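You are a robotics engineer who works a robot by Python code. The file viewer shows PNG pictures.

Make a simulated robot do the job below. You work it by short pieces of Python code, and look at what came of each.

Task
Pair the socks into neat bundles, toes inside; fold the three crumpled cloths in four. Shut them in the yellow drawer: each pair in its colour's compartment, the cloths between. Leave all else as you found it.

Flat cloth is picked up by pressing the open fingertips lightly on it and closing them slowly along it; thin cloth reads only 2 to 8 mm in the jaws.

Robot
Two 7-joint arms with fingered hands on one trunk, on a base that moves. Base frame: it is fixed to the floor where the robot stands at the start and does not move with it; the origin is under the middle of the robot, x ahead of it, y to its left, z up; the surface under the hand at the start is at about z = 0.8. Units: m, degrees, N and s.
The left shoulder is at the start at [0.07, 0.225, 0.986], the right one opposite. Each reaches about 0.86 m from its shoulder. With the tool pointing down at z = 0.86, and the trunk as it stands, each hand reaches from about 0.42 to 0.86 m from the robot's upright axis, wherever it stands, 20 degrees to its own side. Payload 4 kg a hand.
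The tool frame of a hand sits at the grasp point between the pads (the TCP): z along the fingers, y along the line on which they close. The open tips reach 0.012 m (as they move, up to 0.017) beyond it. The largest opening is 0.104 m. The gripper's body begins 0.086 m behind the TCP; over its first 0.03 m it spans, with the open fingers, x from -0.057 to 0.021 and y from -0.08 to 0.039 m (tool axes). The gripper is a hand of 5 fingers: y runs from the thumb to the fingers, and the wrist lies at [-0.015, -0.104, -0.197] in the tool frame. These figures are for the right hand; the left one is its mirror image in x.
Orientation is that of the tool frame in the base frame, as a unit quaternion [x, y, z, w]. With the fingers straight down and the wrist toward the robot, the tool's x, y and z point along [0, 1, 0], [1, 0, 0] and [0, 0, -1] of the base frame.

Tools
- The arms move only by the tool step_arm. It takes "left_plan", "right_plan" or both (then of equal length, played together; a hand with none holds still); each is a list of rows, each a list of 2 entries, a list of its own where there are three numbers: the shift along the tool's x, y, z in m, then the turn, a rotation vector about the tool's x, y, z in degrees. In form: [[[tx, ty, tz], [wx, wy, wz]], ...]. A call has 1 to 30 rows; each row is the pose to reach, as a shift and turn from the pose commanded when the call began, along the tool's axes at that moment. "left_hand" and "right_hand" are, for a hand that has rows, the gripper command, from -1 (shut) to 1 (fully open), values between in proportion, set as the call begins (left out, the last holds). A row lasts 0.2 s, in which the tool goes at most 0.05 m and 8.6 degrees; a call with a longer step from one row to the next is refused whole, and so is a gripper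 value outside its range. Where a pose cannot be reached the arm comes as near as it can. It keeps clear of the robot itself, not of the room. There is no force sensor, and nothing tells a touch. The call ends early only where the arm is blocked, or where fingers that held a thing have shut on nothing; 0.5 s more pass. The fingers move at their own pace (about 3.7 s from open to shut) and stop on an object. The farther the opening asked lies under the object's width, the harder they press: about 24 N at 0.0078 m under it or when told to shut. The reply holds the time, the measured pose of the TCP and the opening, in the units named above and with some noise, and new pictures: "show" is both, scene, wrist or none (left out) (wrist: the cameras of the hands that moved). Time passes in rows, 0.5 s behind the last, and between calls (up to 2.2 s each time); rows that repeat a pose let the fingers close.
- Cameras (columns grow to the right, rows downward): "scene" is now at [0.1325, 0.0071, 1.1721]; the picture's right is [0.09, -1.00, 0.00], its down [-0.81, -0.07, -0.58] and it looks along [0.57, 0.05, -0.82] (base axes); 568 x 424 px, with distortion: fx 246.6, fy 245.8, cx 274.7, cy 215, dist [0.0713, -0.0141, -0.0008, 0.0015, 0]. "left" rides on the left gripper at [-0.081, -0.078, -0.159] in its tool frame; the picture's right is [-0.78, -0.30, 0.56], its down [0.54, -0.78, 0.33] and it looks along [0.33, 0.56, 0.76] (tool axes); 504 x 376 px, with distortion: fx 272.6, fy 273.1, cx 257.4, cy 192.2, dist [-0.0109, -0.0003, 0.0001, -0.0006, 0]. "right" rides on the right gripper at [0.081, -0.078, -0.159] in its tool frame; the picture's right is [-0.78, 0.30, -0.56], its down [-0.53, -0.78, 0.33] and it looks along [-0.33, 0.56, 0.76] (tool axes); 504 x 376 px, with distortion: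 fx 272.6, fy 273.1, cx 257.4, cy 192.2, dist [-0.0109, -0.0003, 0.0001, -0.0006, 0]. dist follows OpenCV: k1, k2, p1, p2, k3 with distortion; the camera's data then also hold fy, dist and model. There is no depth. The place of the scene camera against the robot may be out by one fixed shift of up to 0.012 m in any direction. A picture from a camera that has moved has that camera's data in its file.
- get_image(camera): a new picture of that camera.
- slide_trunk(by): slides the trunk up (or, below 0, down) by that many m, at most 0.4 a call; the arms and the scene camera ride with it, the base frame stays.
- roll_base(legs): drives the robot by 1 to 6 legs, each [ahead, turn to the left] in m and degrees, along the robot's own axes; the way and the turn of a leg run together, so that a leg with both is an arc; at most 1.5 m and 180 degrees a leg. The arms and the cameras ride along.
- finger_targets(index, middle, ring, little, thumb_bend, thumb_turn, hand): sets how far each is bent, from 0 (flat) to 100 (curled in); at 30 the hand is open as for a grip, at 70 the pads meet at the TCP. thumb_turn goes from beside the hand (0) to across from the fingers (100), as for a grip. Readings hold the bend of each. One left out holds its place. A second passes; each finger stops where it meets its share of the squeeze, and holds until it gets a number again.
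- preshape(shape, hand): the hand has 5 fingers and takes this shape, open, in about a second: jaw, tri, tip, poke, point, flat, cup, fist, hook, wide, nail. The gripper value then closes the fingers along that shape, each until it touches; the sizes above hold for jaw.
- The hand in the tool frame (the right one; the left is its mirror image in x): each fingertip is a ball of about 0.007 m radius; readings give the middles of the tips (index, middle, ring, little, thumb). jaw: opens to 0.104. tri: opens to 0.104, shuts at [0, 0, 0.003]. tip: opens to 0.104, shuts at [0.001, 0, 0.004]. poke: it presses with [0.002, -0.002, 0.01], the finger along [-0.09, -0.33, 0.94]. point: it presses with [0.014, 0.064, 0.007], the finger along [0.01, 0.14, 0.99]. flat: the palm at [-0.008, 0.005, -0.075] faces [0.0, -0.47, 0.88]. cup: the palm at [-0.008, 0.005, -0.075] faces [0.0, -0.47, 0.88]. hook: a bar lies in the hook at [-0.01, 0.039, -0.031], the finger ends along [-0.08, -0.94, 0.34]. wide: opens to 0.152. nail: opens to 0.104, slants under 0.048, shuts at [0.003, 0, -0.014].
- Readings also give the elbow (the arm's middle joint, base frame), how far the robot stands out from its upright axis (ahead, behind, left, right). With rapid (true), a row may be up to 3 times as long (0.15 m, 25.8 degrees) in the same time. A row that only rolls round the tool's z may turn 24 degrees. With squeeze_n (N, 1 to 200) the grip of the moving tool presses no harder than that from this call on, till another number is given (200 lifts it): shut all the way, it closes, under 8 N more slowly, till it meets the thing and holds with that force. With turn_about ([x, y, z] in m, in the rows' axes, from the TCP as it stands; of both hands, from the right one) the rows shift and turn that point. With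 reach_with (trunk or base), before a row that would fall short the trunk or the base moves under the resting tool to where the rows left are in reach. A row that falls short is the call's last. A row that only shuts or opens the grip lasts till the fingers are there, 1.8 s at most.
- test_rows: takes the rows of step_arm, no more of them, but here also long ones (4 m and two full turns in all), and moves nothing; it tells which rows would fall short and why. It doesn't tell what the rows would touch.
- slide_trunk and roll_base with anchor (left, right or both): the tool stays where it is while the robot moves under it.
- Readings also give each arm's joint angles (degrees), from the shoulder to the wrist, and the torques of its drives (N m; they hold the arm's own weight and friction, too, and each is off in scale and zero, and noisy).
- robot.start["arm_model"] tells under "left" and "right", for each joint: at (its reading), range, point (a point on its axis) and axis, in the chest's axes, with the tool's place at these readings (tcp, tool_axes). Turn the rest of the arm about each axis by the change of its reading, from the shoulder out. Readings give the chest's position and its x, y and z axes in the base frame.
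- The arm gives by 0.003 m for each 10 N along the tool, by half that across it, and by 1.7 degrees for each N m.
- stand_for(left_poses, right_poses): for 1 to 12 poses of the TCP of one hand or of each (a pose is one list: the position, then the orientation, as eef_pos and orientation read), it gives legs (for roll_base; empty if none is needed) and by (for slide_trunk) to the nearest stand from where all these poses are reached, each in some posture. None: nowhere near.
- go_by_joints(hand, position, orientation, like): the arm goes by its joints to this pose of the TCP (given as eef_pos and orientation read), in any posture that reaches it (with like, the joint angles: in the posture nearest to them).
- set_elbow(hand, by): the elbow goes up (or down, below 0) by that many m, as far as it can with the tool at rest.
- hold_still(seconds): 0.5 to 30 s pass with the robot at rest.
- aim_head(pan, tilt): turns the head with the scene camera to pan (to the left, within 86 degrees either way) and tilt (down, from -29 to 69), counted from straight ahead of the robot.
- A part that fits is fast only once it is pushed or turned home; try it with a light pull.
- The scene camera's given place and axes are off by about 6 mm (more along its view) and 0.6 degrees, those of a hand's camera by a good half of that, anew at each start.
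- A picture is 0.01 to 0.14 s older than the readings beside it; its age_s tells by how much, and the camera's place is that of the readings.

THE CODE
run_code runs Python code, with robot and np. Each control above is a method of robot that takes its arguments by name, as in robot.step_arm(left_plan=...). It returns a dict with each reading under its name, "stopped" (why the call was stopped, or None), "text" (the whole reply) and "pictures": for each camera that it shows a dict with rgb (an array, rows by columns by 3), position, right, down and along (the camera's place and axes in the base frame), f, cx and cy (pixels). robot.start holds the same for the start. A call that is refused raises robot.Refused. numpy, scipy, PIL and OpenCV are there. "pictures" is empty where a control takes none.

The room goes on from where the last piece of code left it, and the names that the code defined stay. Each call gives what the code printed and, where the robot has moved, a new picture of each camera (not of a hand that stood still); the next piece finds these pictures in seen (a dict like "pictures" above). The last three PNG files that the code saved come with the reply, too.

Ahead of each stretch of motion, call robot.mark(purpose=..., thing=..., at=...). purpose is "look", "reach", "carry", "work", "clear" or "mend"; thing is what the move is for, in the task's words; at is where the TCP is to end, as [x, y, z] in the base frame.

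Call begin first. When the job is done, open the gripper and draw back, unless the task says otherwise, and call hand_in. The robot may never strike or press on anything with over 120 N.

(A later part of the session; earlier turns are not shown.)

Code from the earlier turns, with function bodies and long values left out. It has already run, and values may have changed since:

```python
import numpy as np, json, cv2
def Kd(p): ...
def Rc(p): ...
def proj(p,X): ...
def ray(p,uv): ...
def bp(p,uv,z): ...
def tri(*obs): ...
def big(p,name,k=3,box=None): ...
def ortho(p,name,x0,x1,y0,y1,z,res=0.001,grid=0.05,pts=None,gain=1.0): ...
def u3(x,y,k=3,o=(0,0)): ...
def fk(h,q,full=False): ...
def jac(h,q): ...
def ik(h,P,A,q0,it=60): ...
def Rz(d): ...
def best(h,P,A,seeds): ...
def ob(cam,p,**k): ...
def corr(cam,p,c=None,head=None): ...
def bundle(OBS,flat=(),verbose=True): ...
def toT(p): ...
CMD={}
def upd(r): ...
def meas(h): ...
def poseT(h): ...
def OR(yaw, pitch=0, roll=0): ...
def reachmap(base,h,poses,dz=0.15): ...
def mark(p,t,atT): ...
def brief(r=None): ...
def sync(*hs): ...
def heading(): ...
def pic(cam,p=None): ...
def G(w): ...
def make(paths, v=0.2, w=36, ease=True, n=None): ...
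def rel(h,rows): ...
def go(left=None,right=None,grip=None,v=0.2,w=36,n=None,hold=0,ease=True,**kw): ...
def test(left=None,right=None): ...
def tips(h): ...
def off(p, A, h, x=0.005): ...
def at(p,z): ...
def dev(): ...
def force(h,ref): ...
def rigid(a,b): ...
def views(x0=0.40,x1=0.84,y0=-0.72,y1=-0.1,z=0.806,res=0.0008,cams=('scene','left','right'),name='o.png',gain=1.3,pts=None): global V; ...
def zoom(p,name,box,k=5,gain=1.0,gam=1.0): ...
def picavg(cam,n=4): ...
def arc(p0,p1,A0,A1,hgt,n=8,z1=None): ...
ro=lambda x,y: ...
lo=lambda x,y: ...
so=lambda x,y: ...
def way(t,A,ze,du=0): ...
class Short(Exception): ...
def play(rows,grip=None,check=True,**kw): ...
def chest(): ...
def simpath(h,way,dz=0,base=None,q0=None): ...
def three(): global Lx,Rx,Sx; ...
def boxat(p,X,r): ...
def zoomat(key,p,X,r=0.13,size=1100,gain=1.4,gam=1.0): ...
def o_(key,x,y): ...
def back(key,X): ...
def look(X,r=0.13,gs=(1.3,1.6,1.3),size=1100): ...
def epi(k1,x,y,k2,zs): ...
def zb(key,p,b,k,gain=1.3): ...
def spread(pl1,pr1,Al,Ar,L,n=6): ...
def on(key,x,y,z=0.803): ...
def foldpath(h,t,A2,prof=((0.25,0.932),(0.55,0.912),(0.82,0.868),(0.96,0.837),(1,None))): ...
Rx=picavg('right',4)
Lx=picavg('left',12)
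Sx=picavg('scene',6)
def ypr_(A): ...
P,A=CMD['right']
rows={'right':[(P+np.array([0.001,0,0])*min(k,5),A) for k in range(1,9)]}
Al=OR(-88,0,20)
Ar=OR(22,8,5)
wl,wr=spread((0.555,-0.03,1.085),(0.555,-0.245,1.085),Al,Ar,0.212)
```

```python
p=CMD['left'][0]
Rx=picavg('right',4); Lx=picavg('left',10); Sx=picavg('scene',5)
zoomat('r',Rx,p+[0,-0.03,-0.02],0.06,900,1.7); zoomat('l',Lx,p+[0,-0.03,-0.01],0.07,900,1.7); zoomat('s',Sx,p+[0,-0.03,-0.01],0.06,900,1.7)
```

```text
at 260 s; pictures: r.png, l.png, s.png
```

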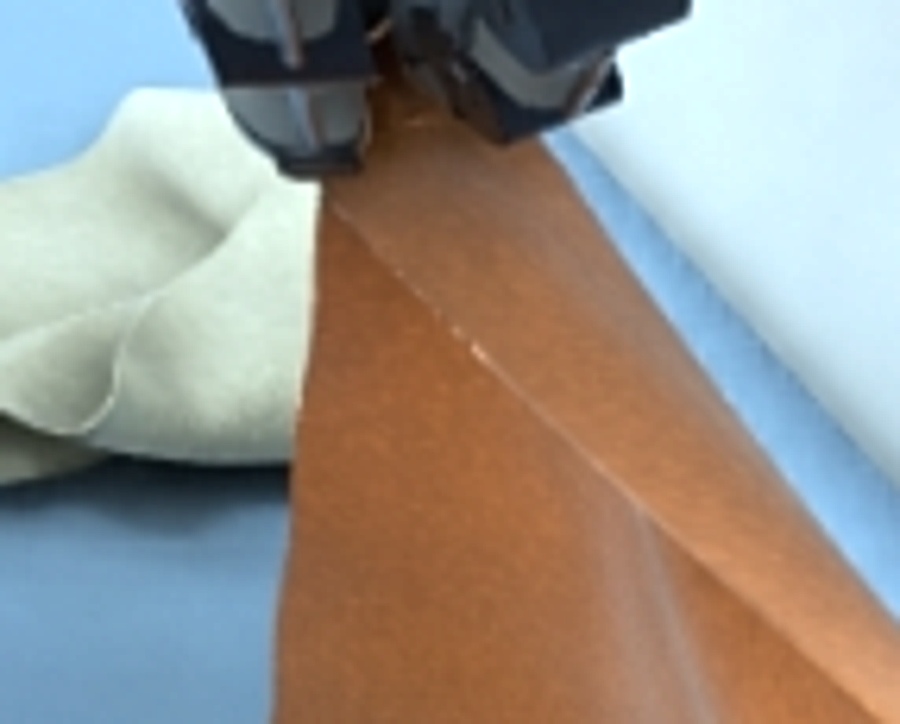

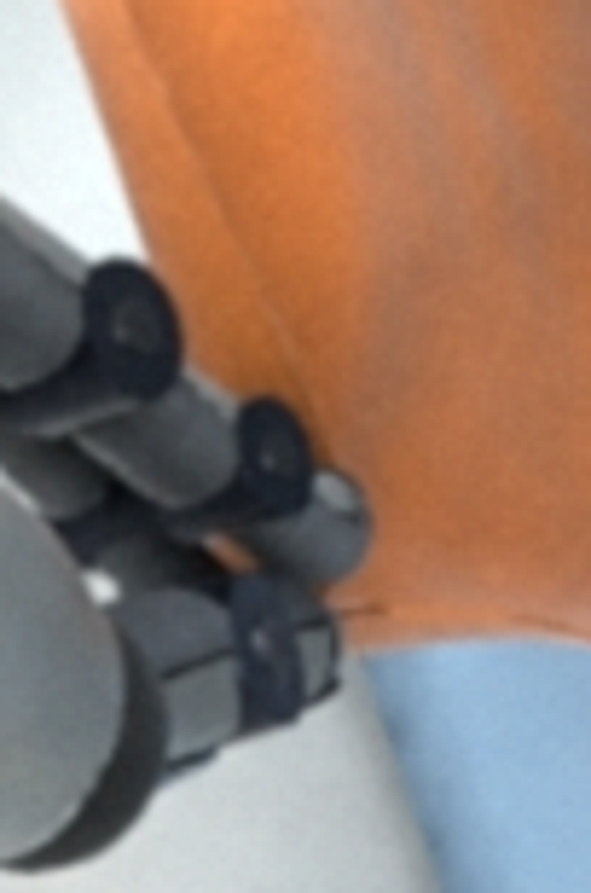

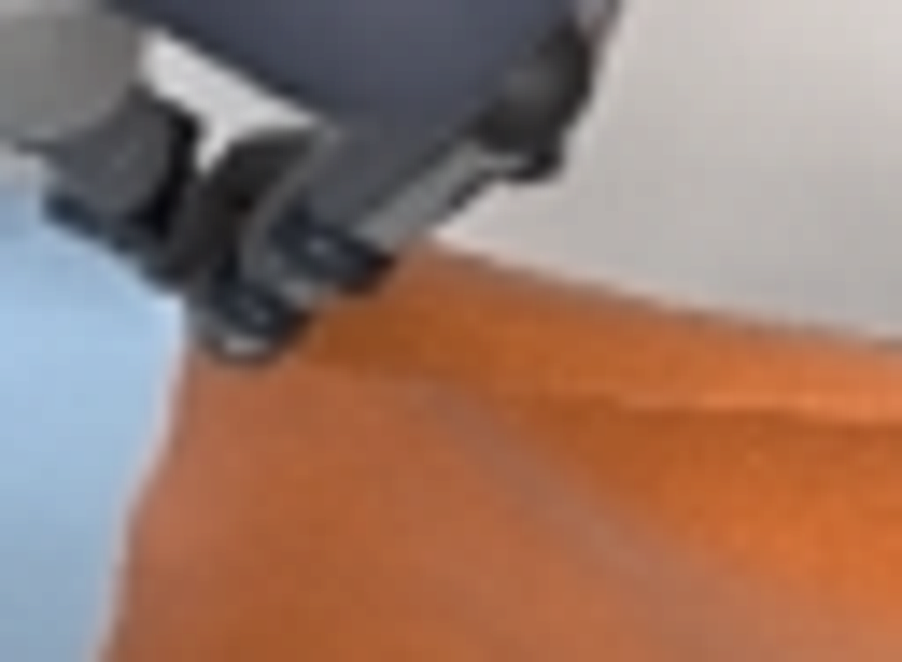

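```python
path=[(0.548,1.055),(0.595,1.012),(0.65,0.963),(0.688,0.93)]
Al=OR(-90,0,18); Ar=OR(22,3,5)
wl=[((u,-0.027,z),Al) for u,z in path]; wr=[((u,-0.245,z+0.001),Ar) for u,z in path]
mark('work','orange cloth',wr[-1][0])
go(left=wl,right=wr,v=0.09)
brief()
look(np.array([0.62,-0.14,0.85]),0.19)
```

```text
left [ 0.6875 -0.0289  0.9297] ypr [-90.    0.2  17.9] w 0.0 q [73, 32, -84, 86, 89, -46, -49]
right [ 0.6882 -0.2439  0.9321] ypr [22.3  2.7  4.7] w 0.0 q [47, 45, -51, 102, 50, -62, 26]
t 263.1 stopped None
at 263 s; pictures: scene, right, left, r.png, l.png, s.png
```

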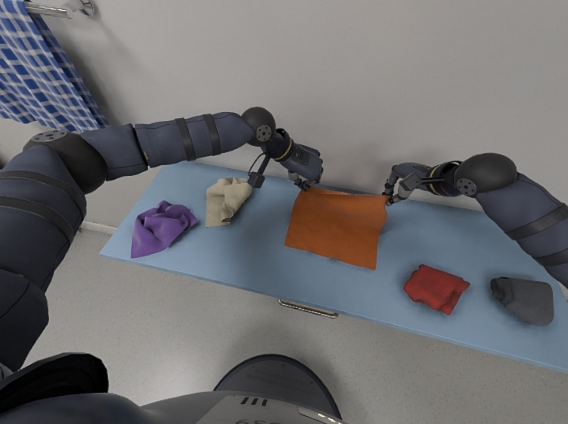

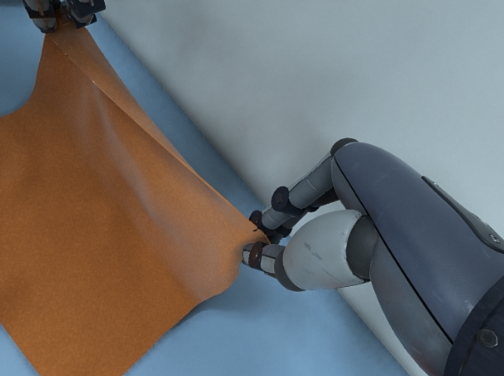

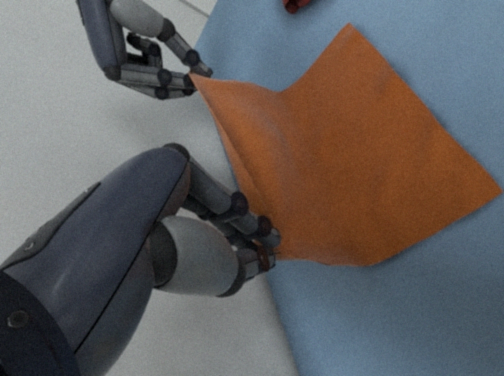

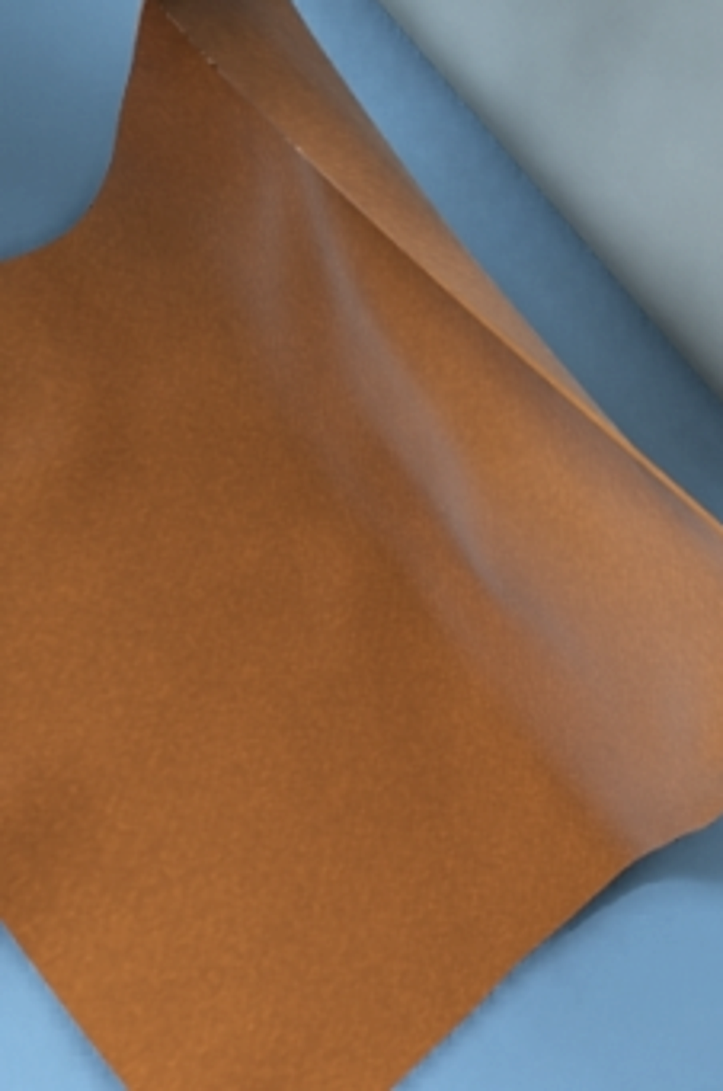

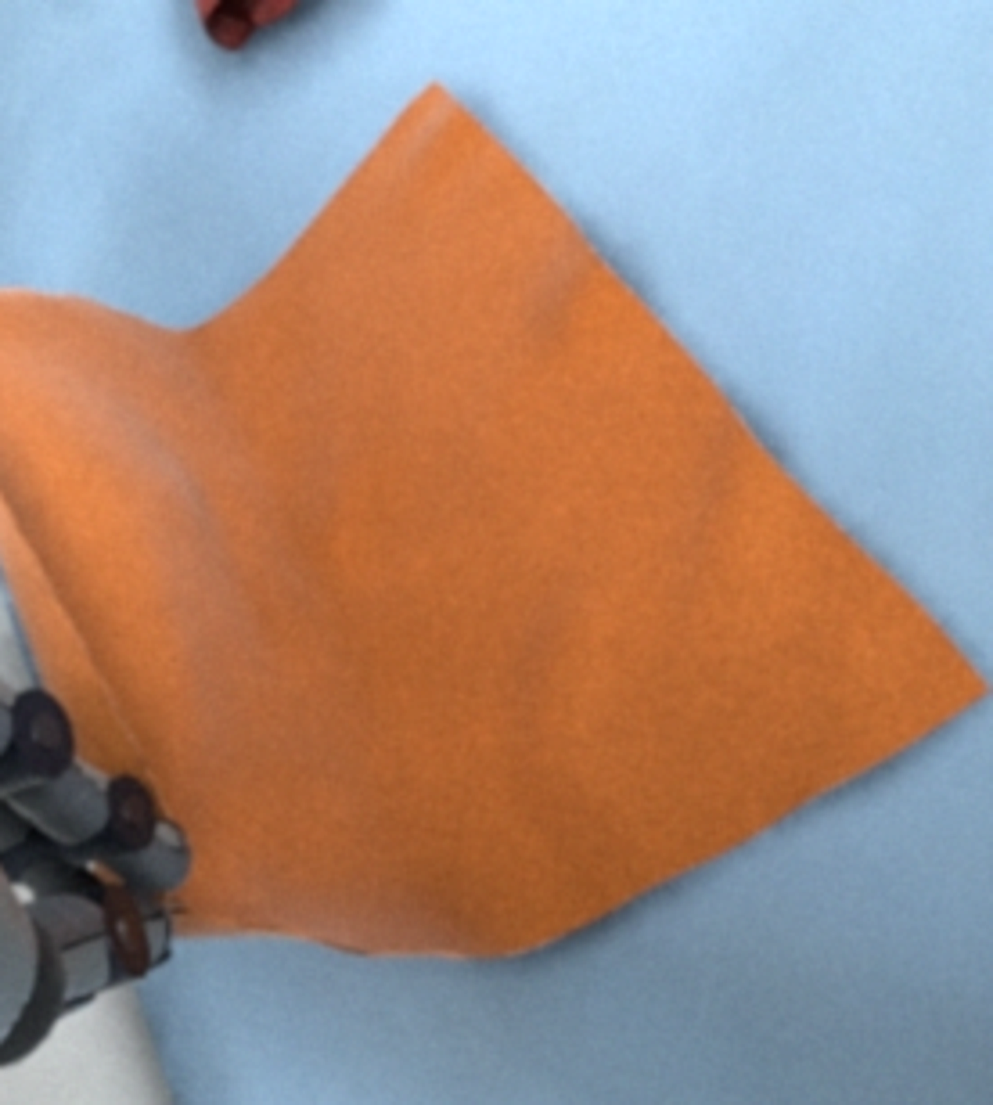

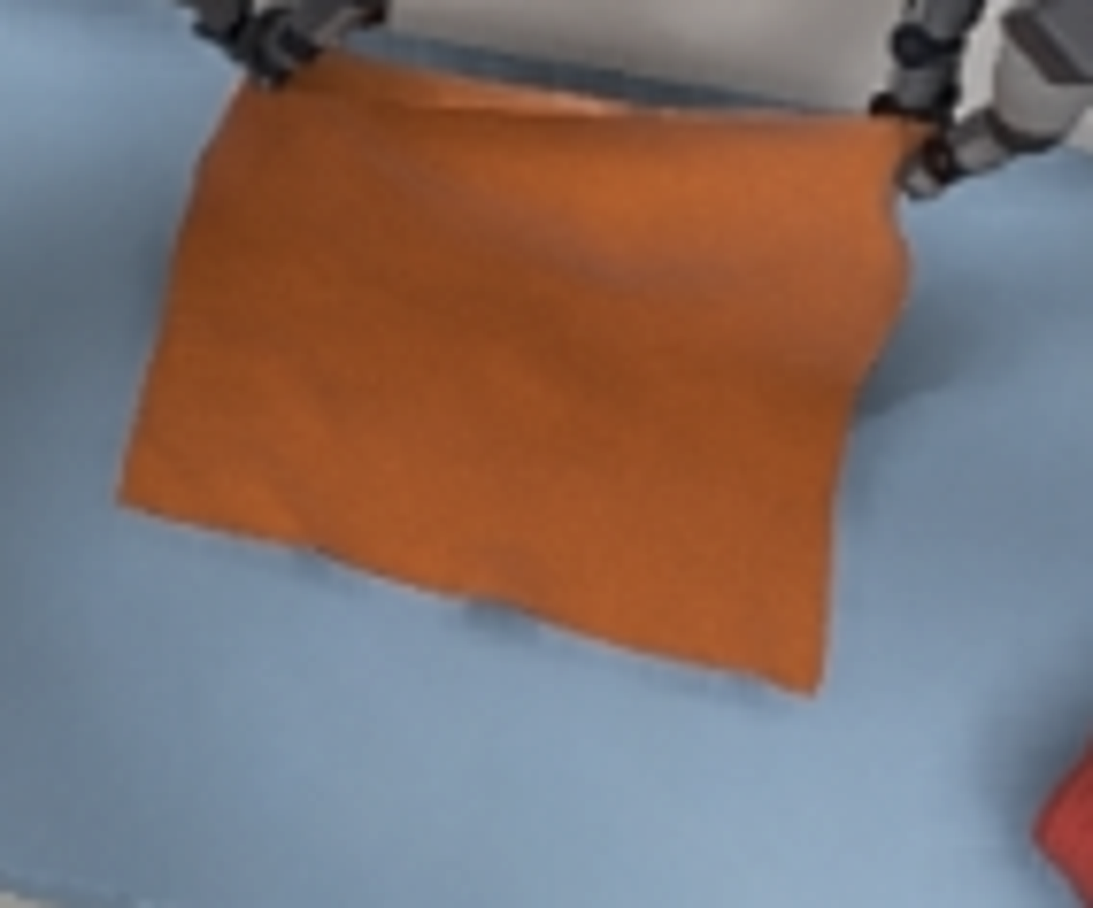

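```python
print('LL',tri(o_('l',988,688),o_('s',120,500)),on('l',988,688),on('s',120,500))
print('LR',tri(o_('l',436,82),o_('s',816,695)),on('l',436,82),on('s',816,695))
print(on('l',560,938),on('s',835,480))
p=CMD['right'][0]
Rx=picavg('right',4); Lx=picavg('left',10); Sx=picavg('scene',5)
zoomat('r',Rx,p,0.04,800,1.9); zoomat('l',Lx,p,0.05,800,1.9); zoomat('s',Sx,p,0.05,800,1.8)
print(poseT('right')[0],tips('right').round(4)); print(poseT('left')[0],tips('left').round(4))
```

```text
LL (array([ 0.5663, -0.0064,  0.8049]), [0.0005, 0.0005]) [ 0.5661294  -0.00639068  0.803     ] [ 0.56762582 -0.00663545  0.803     ]
LR (array([ 0.552 , -0.2542,  0.8025]), [0.0006, 0.0006]) [ 0.55243417 -0.25424624  0.803     ] [ 0.55116131 -0.25371342  0.803     ]
[ 0.66971118 -0.00644319  0.803     ] [ 0.63910271 -0.26012381  0.803     ]
[ 0.68824032 -0.24390887  0.9321    ] [[ 0.6863 -0.2354  0.9288]
 [ 0.6929 -0.2504  0.9266]
 [ 0.6923 -0.2753  0.9954]
 [ 0.697  -0.2868  0.9993]
 [ 0.6802 -0.2464  0.928 ]]
[ 0.68751142 -0.02895     0.9297    ] [[ 0.6799 -0.0297  0.9231]
 [ 0.6986 -0.0304  0.929 ]
 [ 0.6911 -0.0246  0.9985]
 [ 0.7011 -0.0223  1.008 ]
 [ 0.6889 -0.0212  0.9258]]
at 263 s; pictures: r.png, l.png, s.png
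```

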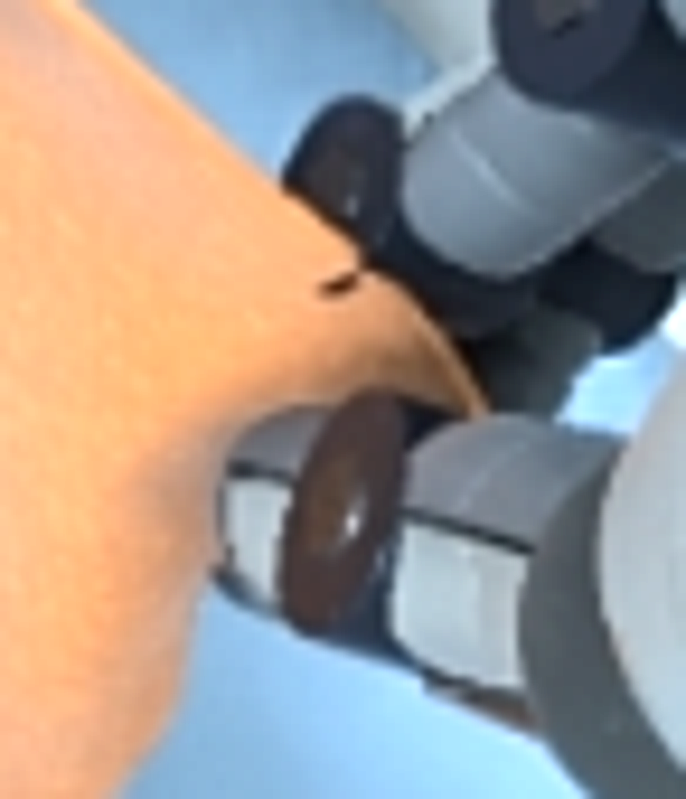

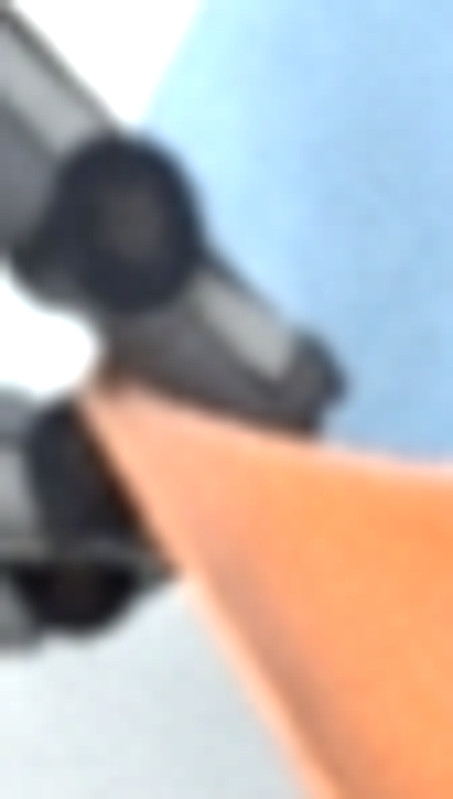

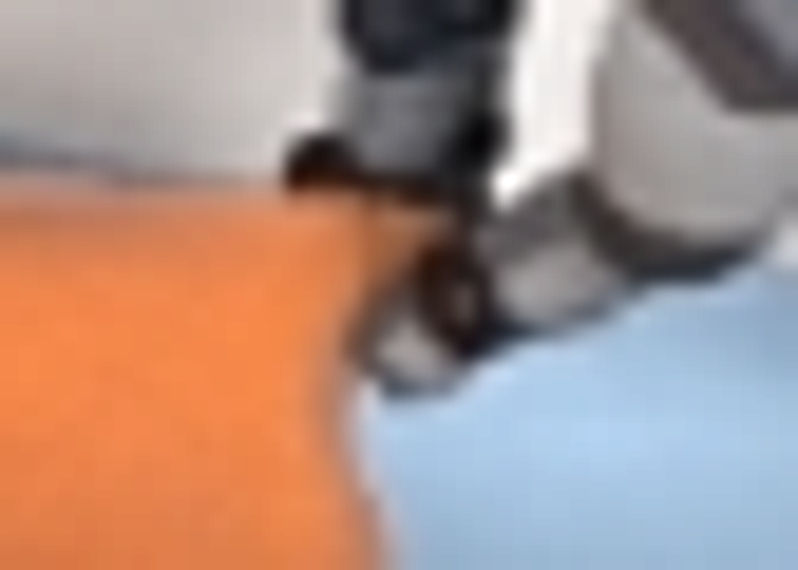

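```python
print(tri(o_('l',85,385),o_('s',475,215)))
def foldpath2(h,t,A2,prof=((0.22,0.912),(0.52,0.892),(0.78,0.862),(0.93,0.837),(1,None))):
    return foldpath(h,np.array(t,float),A2,prof)
wl=foldpath2('left',(0.578,-0.026,0.819),OR(-92,0,6)); wr=foldpath2('right',(0.577,-0.243,0.822),OR(14,38,0))
mark('work','orange cloth',wr[-1][0])
go(left=wl,right=wr,v=0.09,w=24)
brief(); dev()
look(np.array([0.62,-0.13,0.81]),0.17)
```

```text
(array([ 0.6891, -0.2469,  0.9463]), [0.0007, 0.0007])
left [ 0.5787 -0.0269  0.8183] ypr [-91.7   0.1   6.1] w 0.0 q [62, 35, -90, 92, 88, -42, -46]
right [ 0.5766 -0.2431  0.8212] ypr [14.1 38.  -0.2] w 0.0 q [-13, 35, -28, 114, -43, -24, 70]
t 266.1 stopped None
left dev mm [ 0.7 -0.9 -0.7] deg [-0.08 -0.1   0.3 ] w 0.0 tau [10.75, 2.05, 6.26, 2.33, -0.09, -0.03, 0.21] bend [70.0, 71.0, 100.0, 100.0, 70.0, 100.0]
right dev mm [-0.4 -0.1 -0.8] deg [-0.2  -0.   -0.03] w 0.0 tau [3.73, 5.67, 2.91, 5.51, -0.49, -0.09, -0.09] bend [70.0, 71.0, 100.0, 100.0, 70.0, 100.0]
at 266 s; pictures: scene, right, left, r.png, l.png, s.png
```

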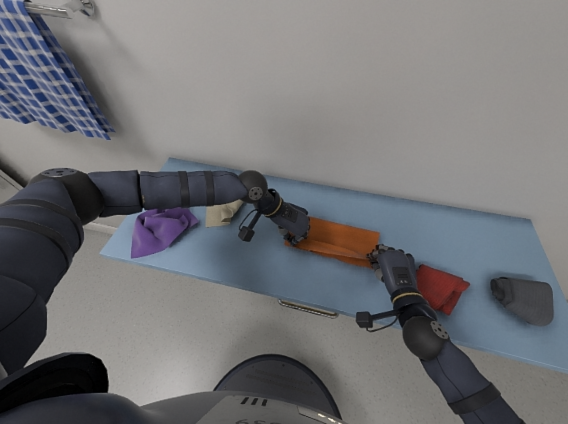

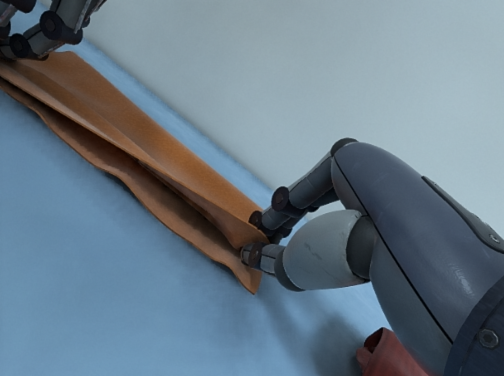

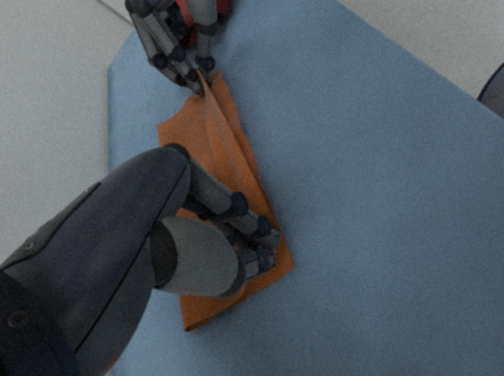

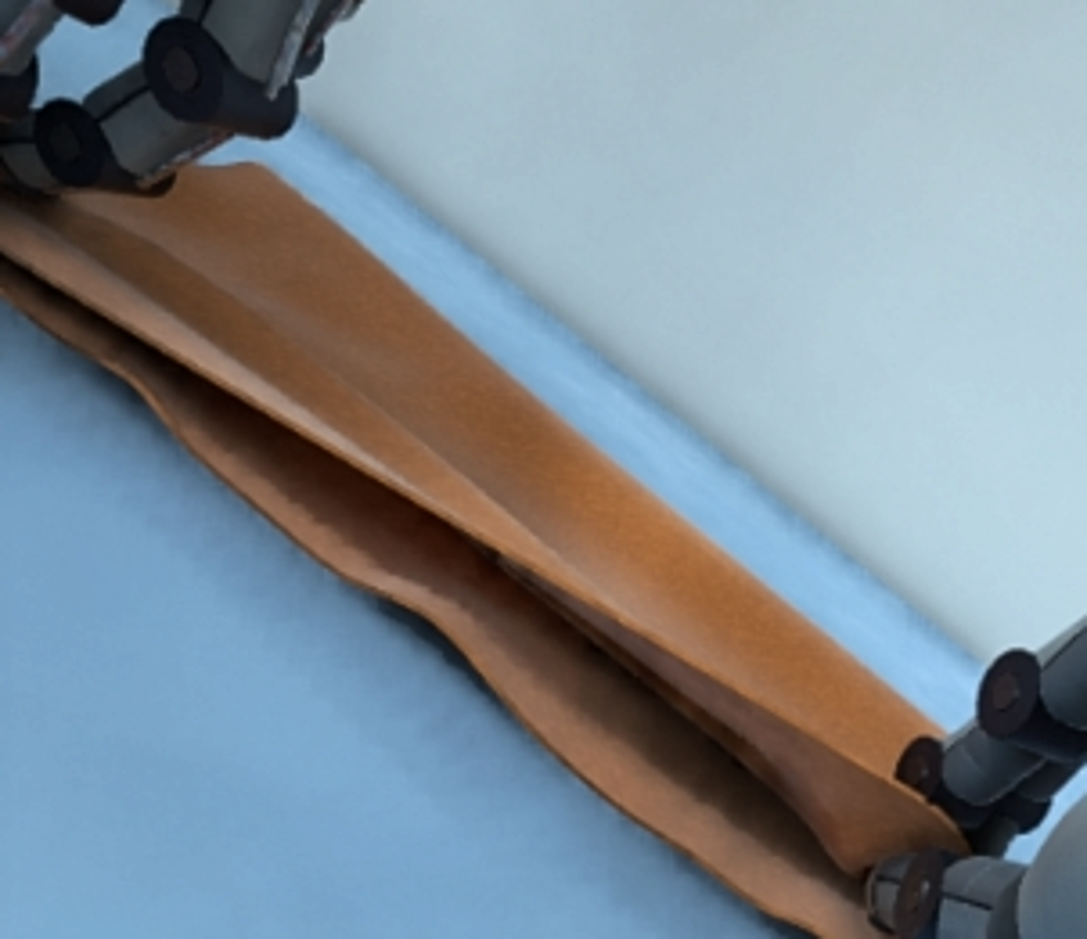

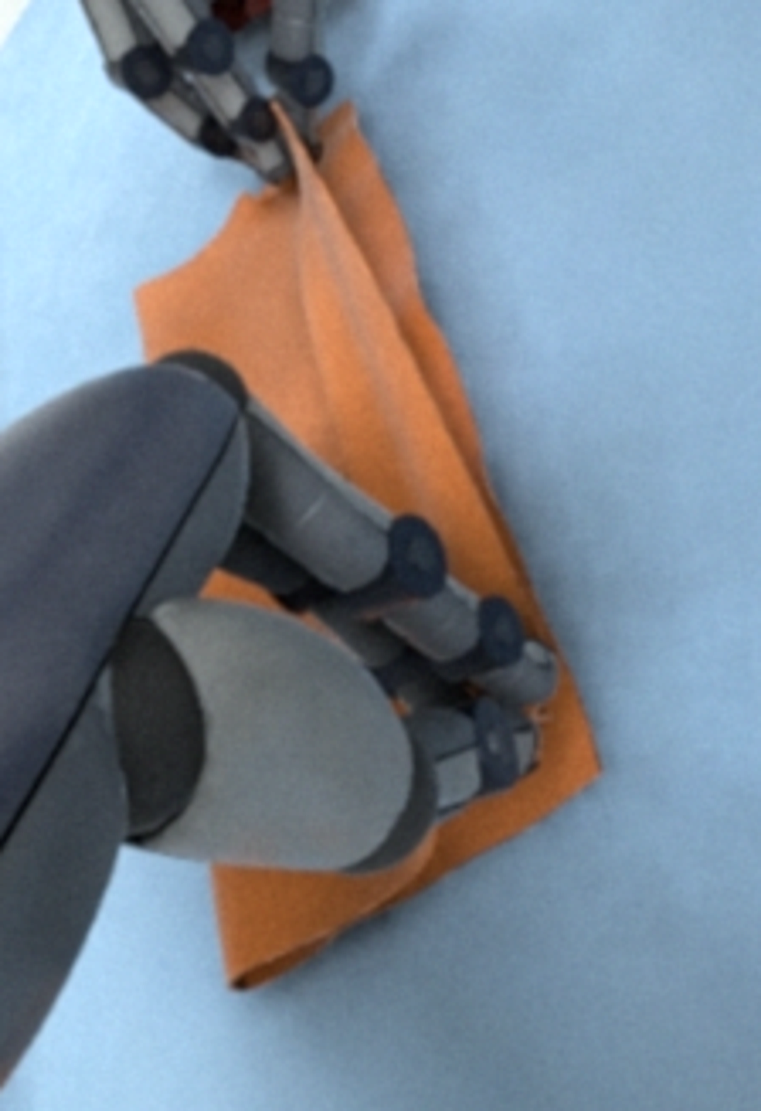

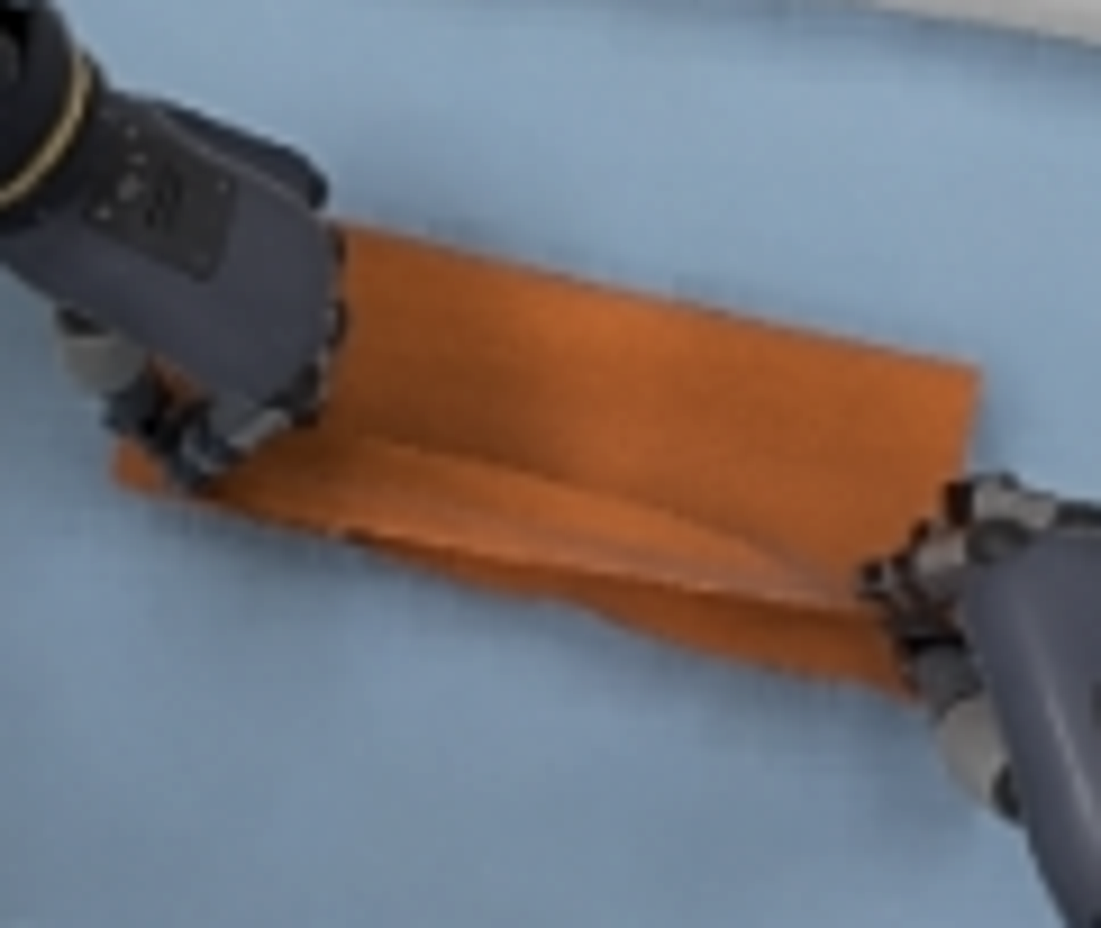

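```python
print('LL',on('l',602,770),on('s',112,482))
print('LR',on('l',350,102),on('r',840,960))
print('foldL',on('l',236,990,0.805),'foldR',on('s',980,372,0.808),on('l',135,292,0.808), 'mid',on('s',600,283,0.808))
epi('s',560,478,'rl',[0.806,0.81,0.815,0.82])
epi('s',560,570,'rl',[0.806,0.81,0.815,0.82,0.825])
print(on('r',740,762,0.806),on('r',600,640,0.806),on('r',600,800,0.803))
views(0.50,0.75,-0.30,0.04,0.806,0.0006)
```

```text
LL [ 0.56841969 -0.00545615  0.803     ] [ 0.56752315 -0.00570631  0.803     ]
LR [ 0.55515304 -0.25467705  0.803     ] [ 0.55690135 -0.24019657  0.803     ]
foldL [ 0.68835338 -0.00782176  0.805     ] foldR [ 0.66968985 -0.26464603  0.808     ] [ 0.67721554 -0.27907291  0.808     ] mid [ 0.67541772 -0.145756    0.808     ]
[ 0.601 -0.141  0.806] [('r', [516.0, 561.0]), ('l', [335.0, 406.0])]
[ 0.598 -0.14   0.81 ] [('r', [518.0, 547.0]), ('l', [330.0, 397.0])]
[ 0.595 -0.139  0.815] [('r', [521.0, 528.0]), ('l', [324.0, 385.0])]
[ 0.592 -0.139  0.82 ] [('r', [523.0, 508.0]), ('l', [318.0, 374.0])]
[ 0.569 -0.144  0.806] [('r', [445.0, 600.0]), ('l', [404.0, 327.0])]
[ 0.567 -0.143  0.81 ] [('r', [447.0, 583.0]), ('l', [400.0, 317.0])]
[ 0.564 -0.142  0.815] [('r', [449.0, 562.0]), ('l', [394.0, 305.0])]
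[ 0.561 -0.142  0.82 ] [('r', [451.0, 539.0]), ('l', [389.0, 291.0])]
[ 0.559 -0.141  0.825] [('r', [453.0, 516.0]), ('l', [383.0, 277.0])]
[ 0.58976319 -0.20421002  0.806     ] [ 0.59517941 -0.16549171  0.806     ] [ 0.55185809 -0.18915346  0.803     ]
at 266 s; pictures: o.png
```

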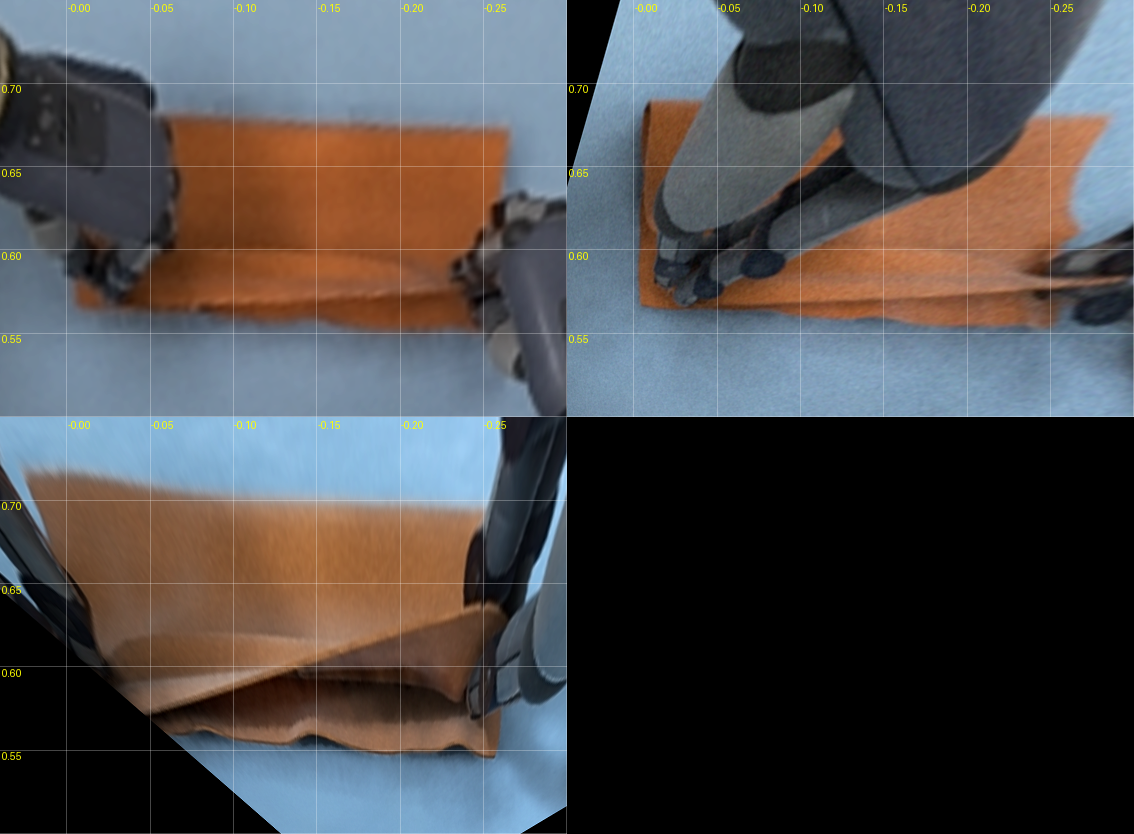

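```python
def release2(endl,endr,wid=0.026,dl=(-0.0008,0,0.0008),dr=(-0.0015,0,0.0018),nl=(-0.004,0.004,0.03),nr=(-0.018,-0.002,0.028)):
    pl,Al=CMD['left']; pr,Ar=CMD['right']
    rows={'left':[(pl+np.array(dl)*k,Al) for k in range(1,5)],'right':[(pr+np.array(dr)*k,Ar) for k in range(1,5)]}
    save=dict(CMD)
    for h in rows: CMD[h]=rows[h][-1]
    r2=make({'left':[(pl+nl,Al),endl],'right':[(pr+nr,Ar),endr]})
    CMD.update(save)
    for h in rows: rows[h]+=r2[h]
    play(rows,{'left':wid,'right':wid})
mark('clear','orange cloth',(0.58,-0.23,0.905))
release2(((0.56,0.07,0.915),OR(-80,0,12)),((0.58,-0.235,0.905),OR(45,18,0)))
brief()
look(np.array([0.62,-0.13,0.81]),0.17)
views(0.50,0.75,-0.30,0.04,0.805,0.0006)
```

```text
left [0.5602 0.0693 0.9149] ypr [-79.9   0.   11.7] w 0.0259 q [68, 57, -87, 116, 78, -43, -29]
right [ 0.5803 -0.235   0.9049] ypr [44.9 18.2 -0.2] w 0.0262 q [43, 66, -71, 120, 42, -25, 24]
t 269.4 stopped None
at 269 s; pictures: scene, right, left, l.png, s.png, o.png
```

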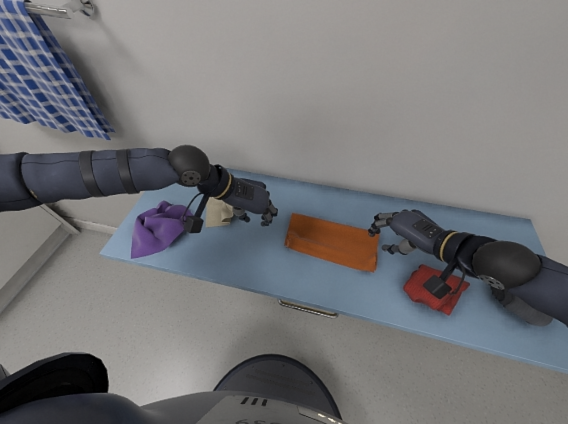

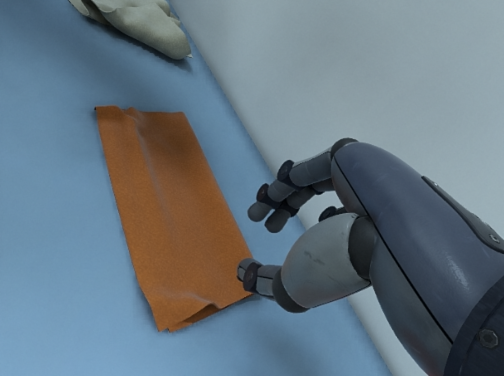

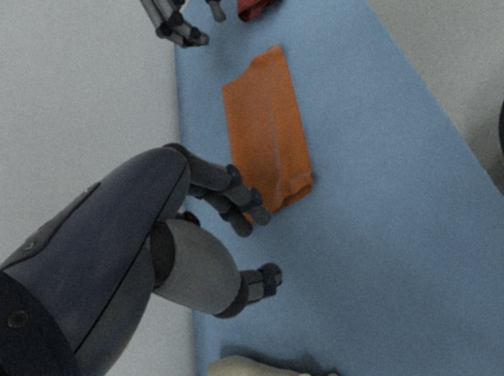

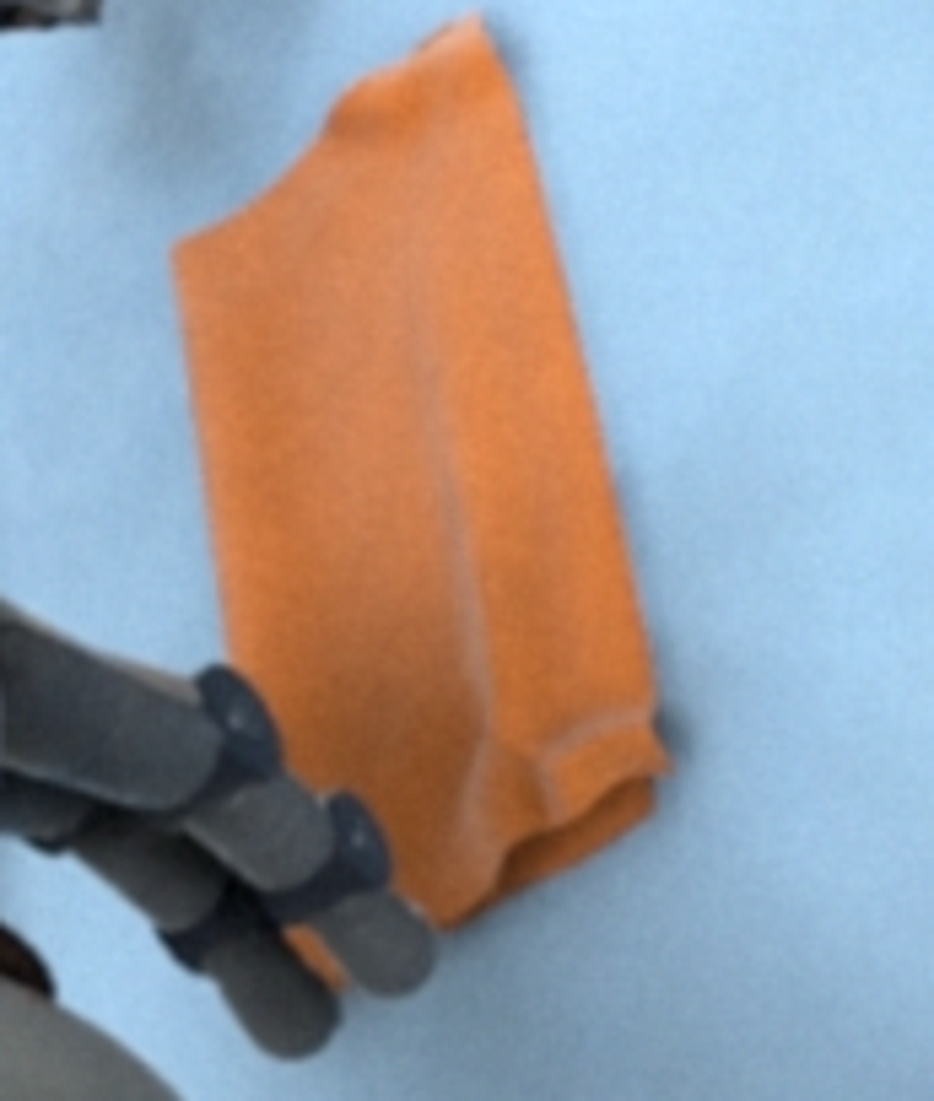

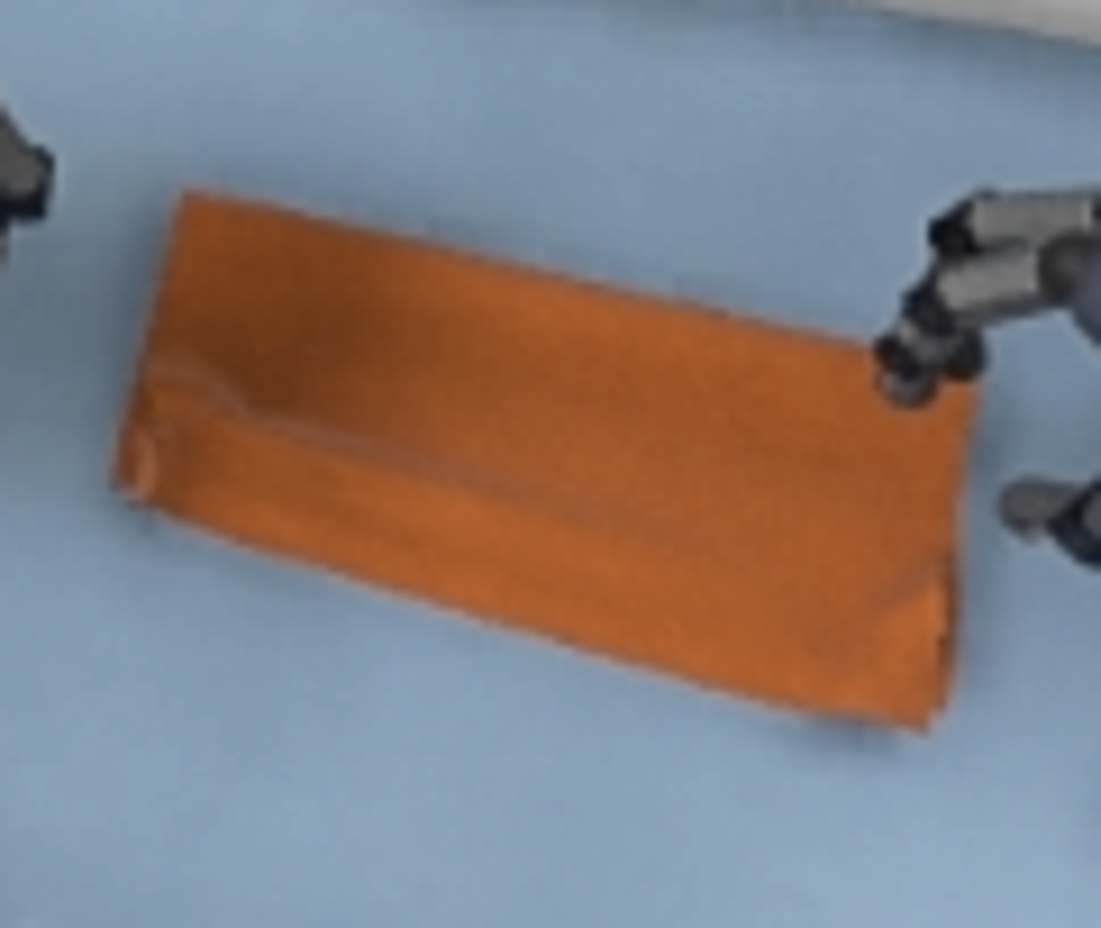

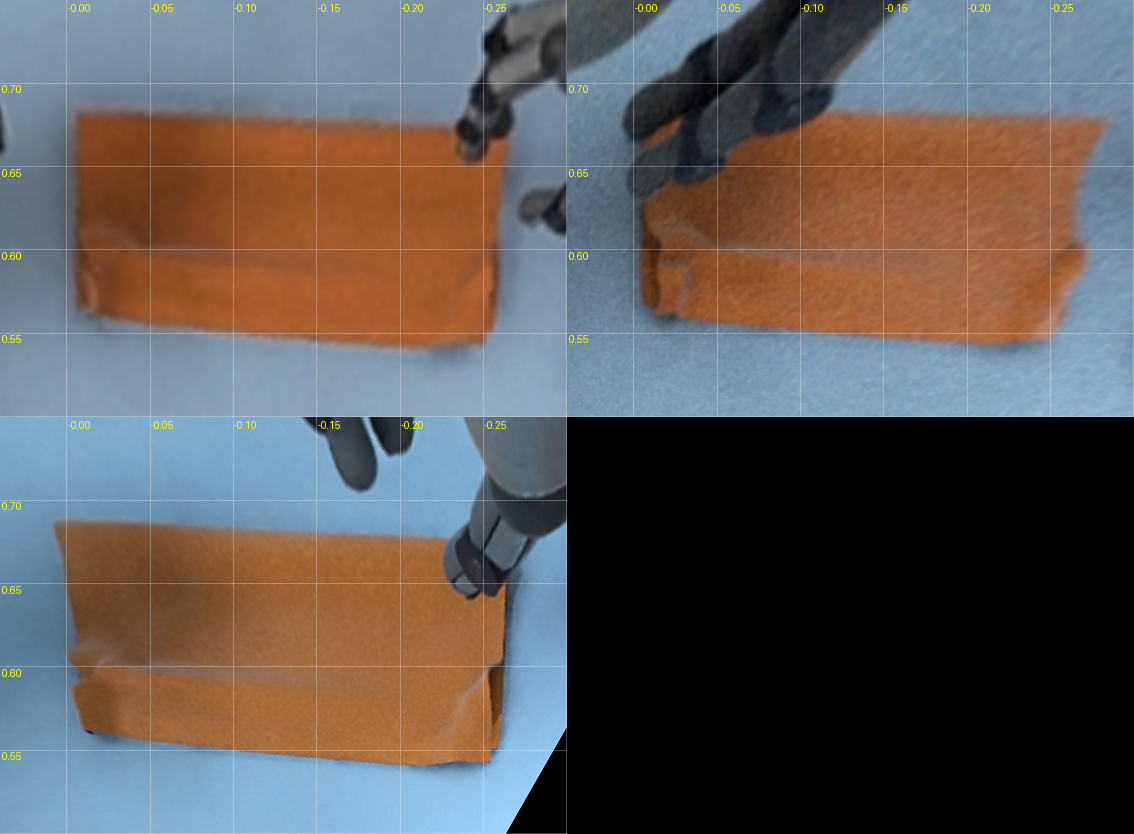

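```python
A=OR(87,1.5,0); P=np.array([0.613,-0.133,0.8135])
mark('reach','orange cloth',P)
go(right=[(at(P,0.86)+[-0.004,-0.012,0],OR(82,3,0)),(at(P,0.83),A),(P,A)],grip={'right':0.042},v=0.13)
brief(); dev(); print(tips('right').round(4))
```

```text
left [0.5602 0.0694 0.9149] ypr [-79.9   0.   11.7] w 0.0259 q [68, 57, -87, 116, 79, -43, -29]
right [ 0.613  -0.1332  0.8136] ypr [87.   1.2 -0.2] w 0.0413 q [61, 34, -87, 83, 97, -45, -50]
t 271.6 stopped None
left dev mm [ 0.2 -0.6 -0.1] deg [-0.09  0.26  0.13] w 0.0259 tau [8.46, 2.41, 6.76, 2.03, -0.02, 0.55, 0.23] bend [60.0, 60.0, 95.0, 96.0, 61.0, 100.0]
right dev mm [-0.  -0.2  0.1] deg [-0.27 -0.22  0.02] w 0.0413 tau [15.57, 0.73, 5.41, 1.6, 0.3, 0.61, 0.09] bend [54.0, 54.0, 95.0, 96.0, 55.0, 100.0]
[[ 0.606  -0.1048  0.8098]
 [ 0.6231 -0.1056  0.8102]
 [ 0.6385 -0.1422  0.8686]
 [ 0.6482 -0.1445  0.8752]
 [ 0.6116 -0.1628  0.8099]]
at 272 s; pictures: scene, right
```

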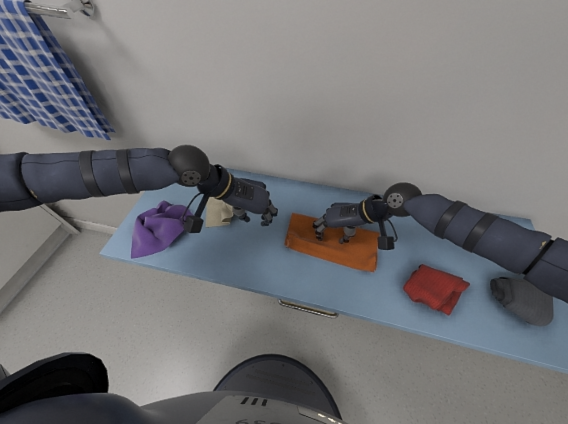

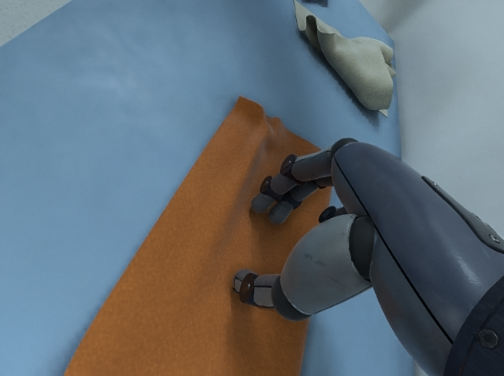

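```python
P,A=CMD['right']
mark('work','orange cloth',P)
rows={'right':[(P+np.array([0,0,-0.0011]),A) for k in range(1,10)]}
play(rows,{'right':0},squeeze_n=8)
brief(); dev()
look(np.array([0.62,-0.13,0.81]),0.15)
```

```text
left [0.5602 0.0697 0.9148] ypr [-79.9   0.   11.7] w 0.0259 q [68, 57, -87, 116, 79, -43, -29]
right [ 0.6131 -0.1321  0.8139] ypr [87.   1.4 -0.2] w 0.0 q [61, 34, -87, 83, 97, -45, -50]
t 273.9 stopped None
left dev mm [ 0.2 -0.3 -0.2] deg [-0.09  0.26  0.13] w 0.0259 tau [8.54, 2.45, 6.83, 2.15, -0.01, 0.52, 0.23] bend [60.0, 60.0, 95.0, 96.0, 61.0, 100.0]
right dev mm [0.1 0.9 1.5] deg [-0.15 -0.24  0.02] w 0.0 tau [13.99, 2.22, 4.88, 1.13, 0.21, 0.32, -0.01] bend [71.0, 70.0, 96.0, 97.0, 70.0, 100.0]
at 274 s; pictures: scene, right, r.png, l.png, s.png
```

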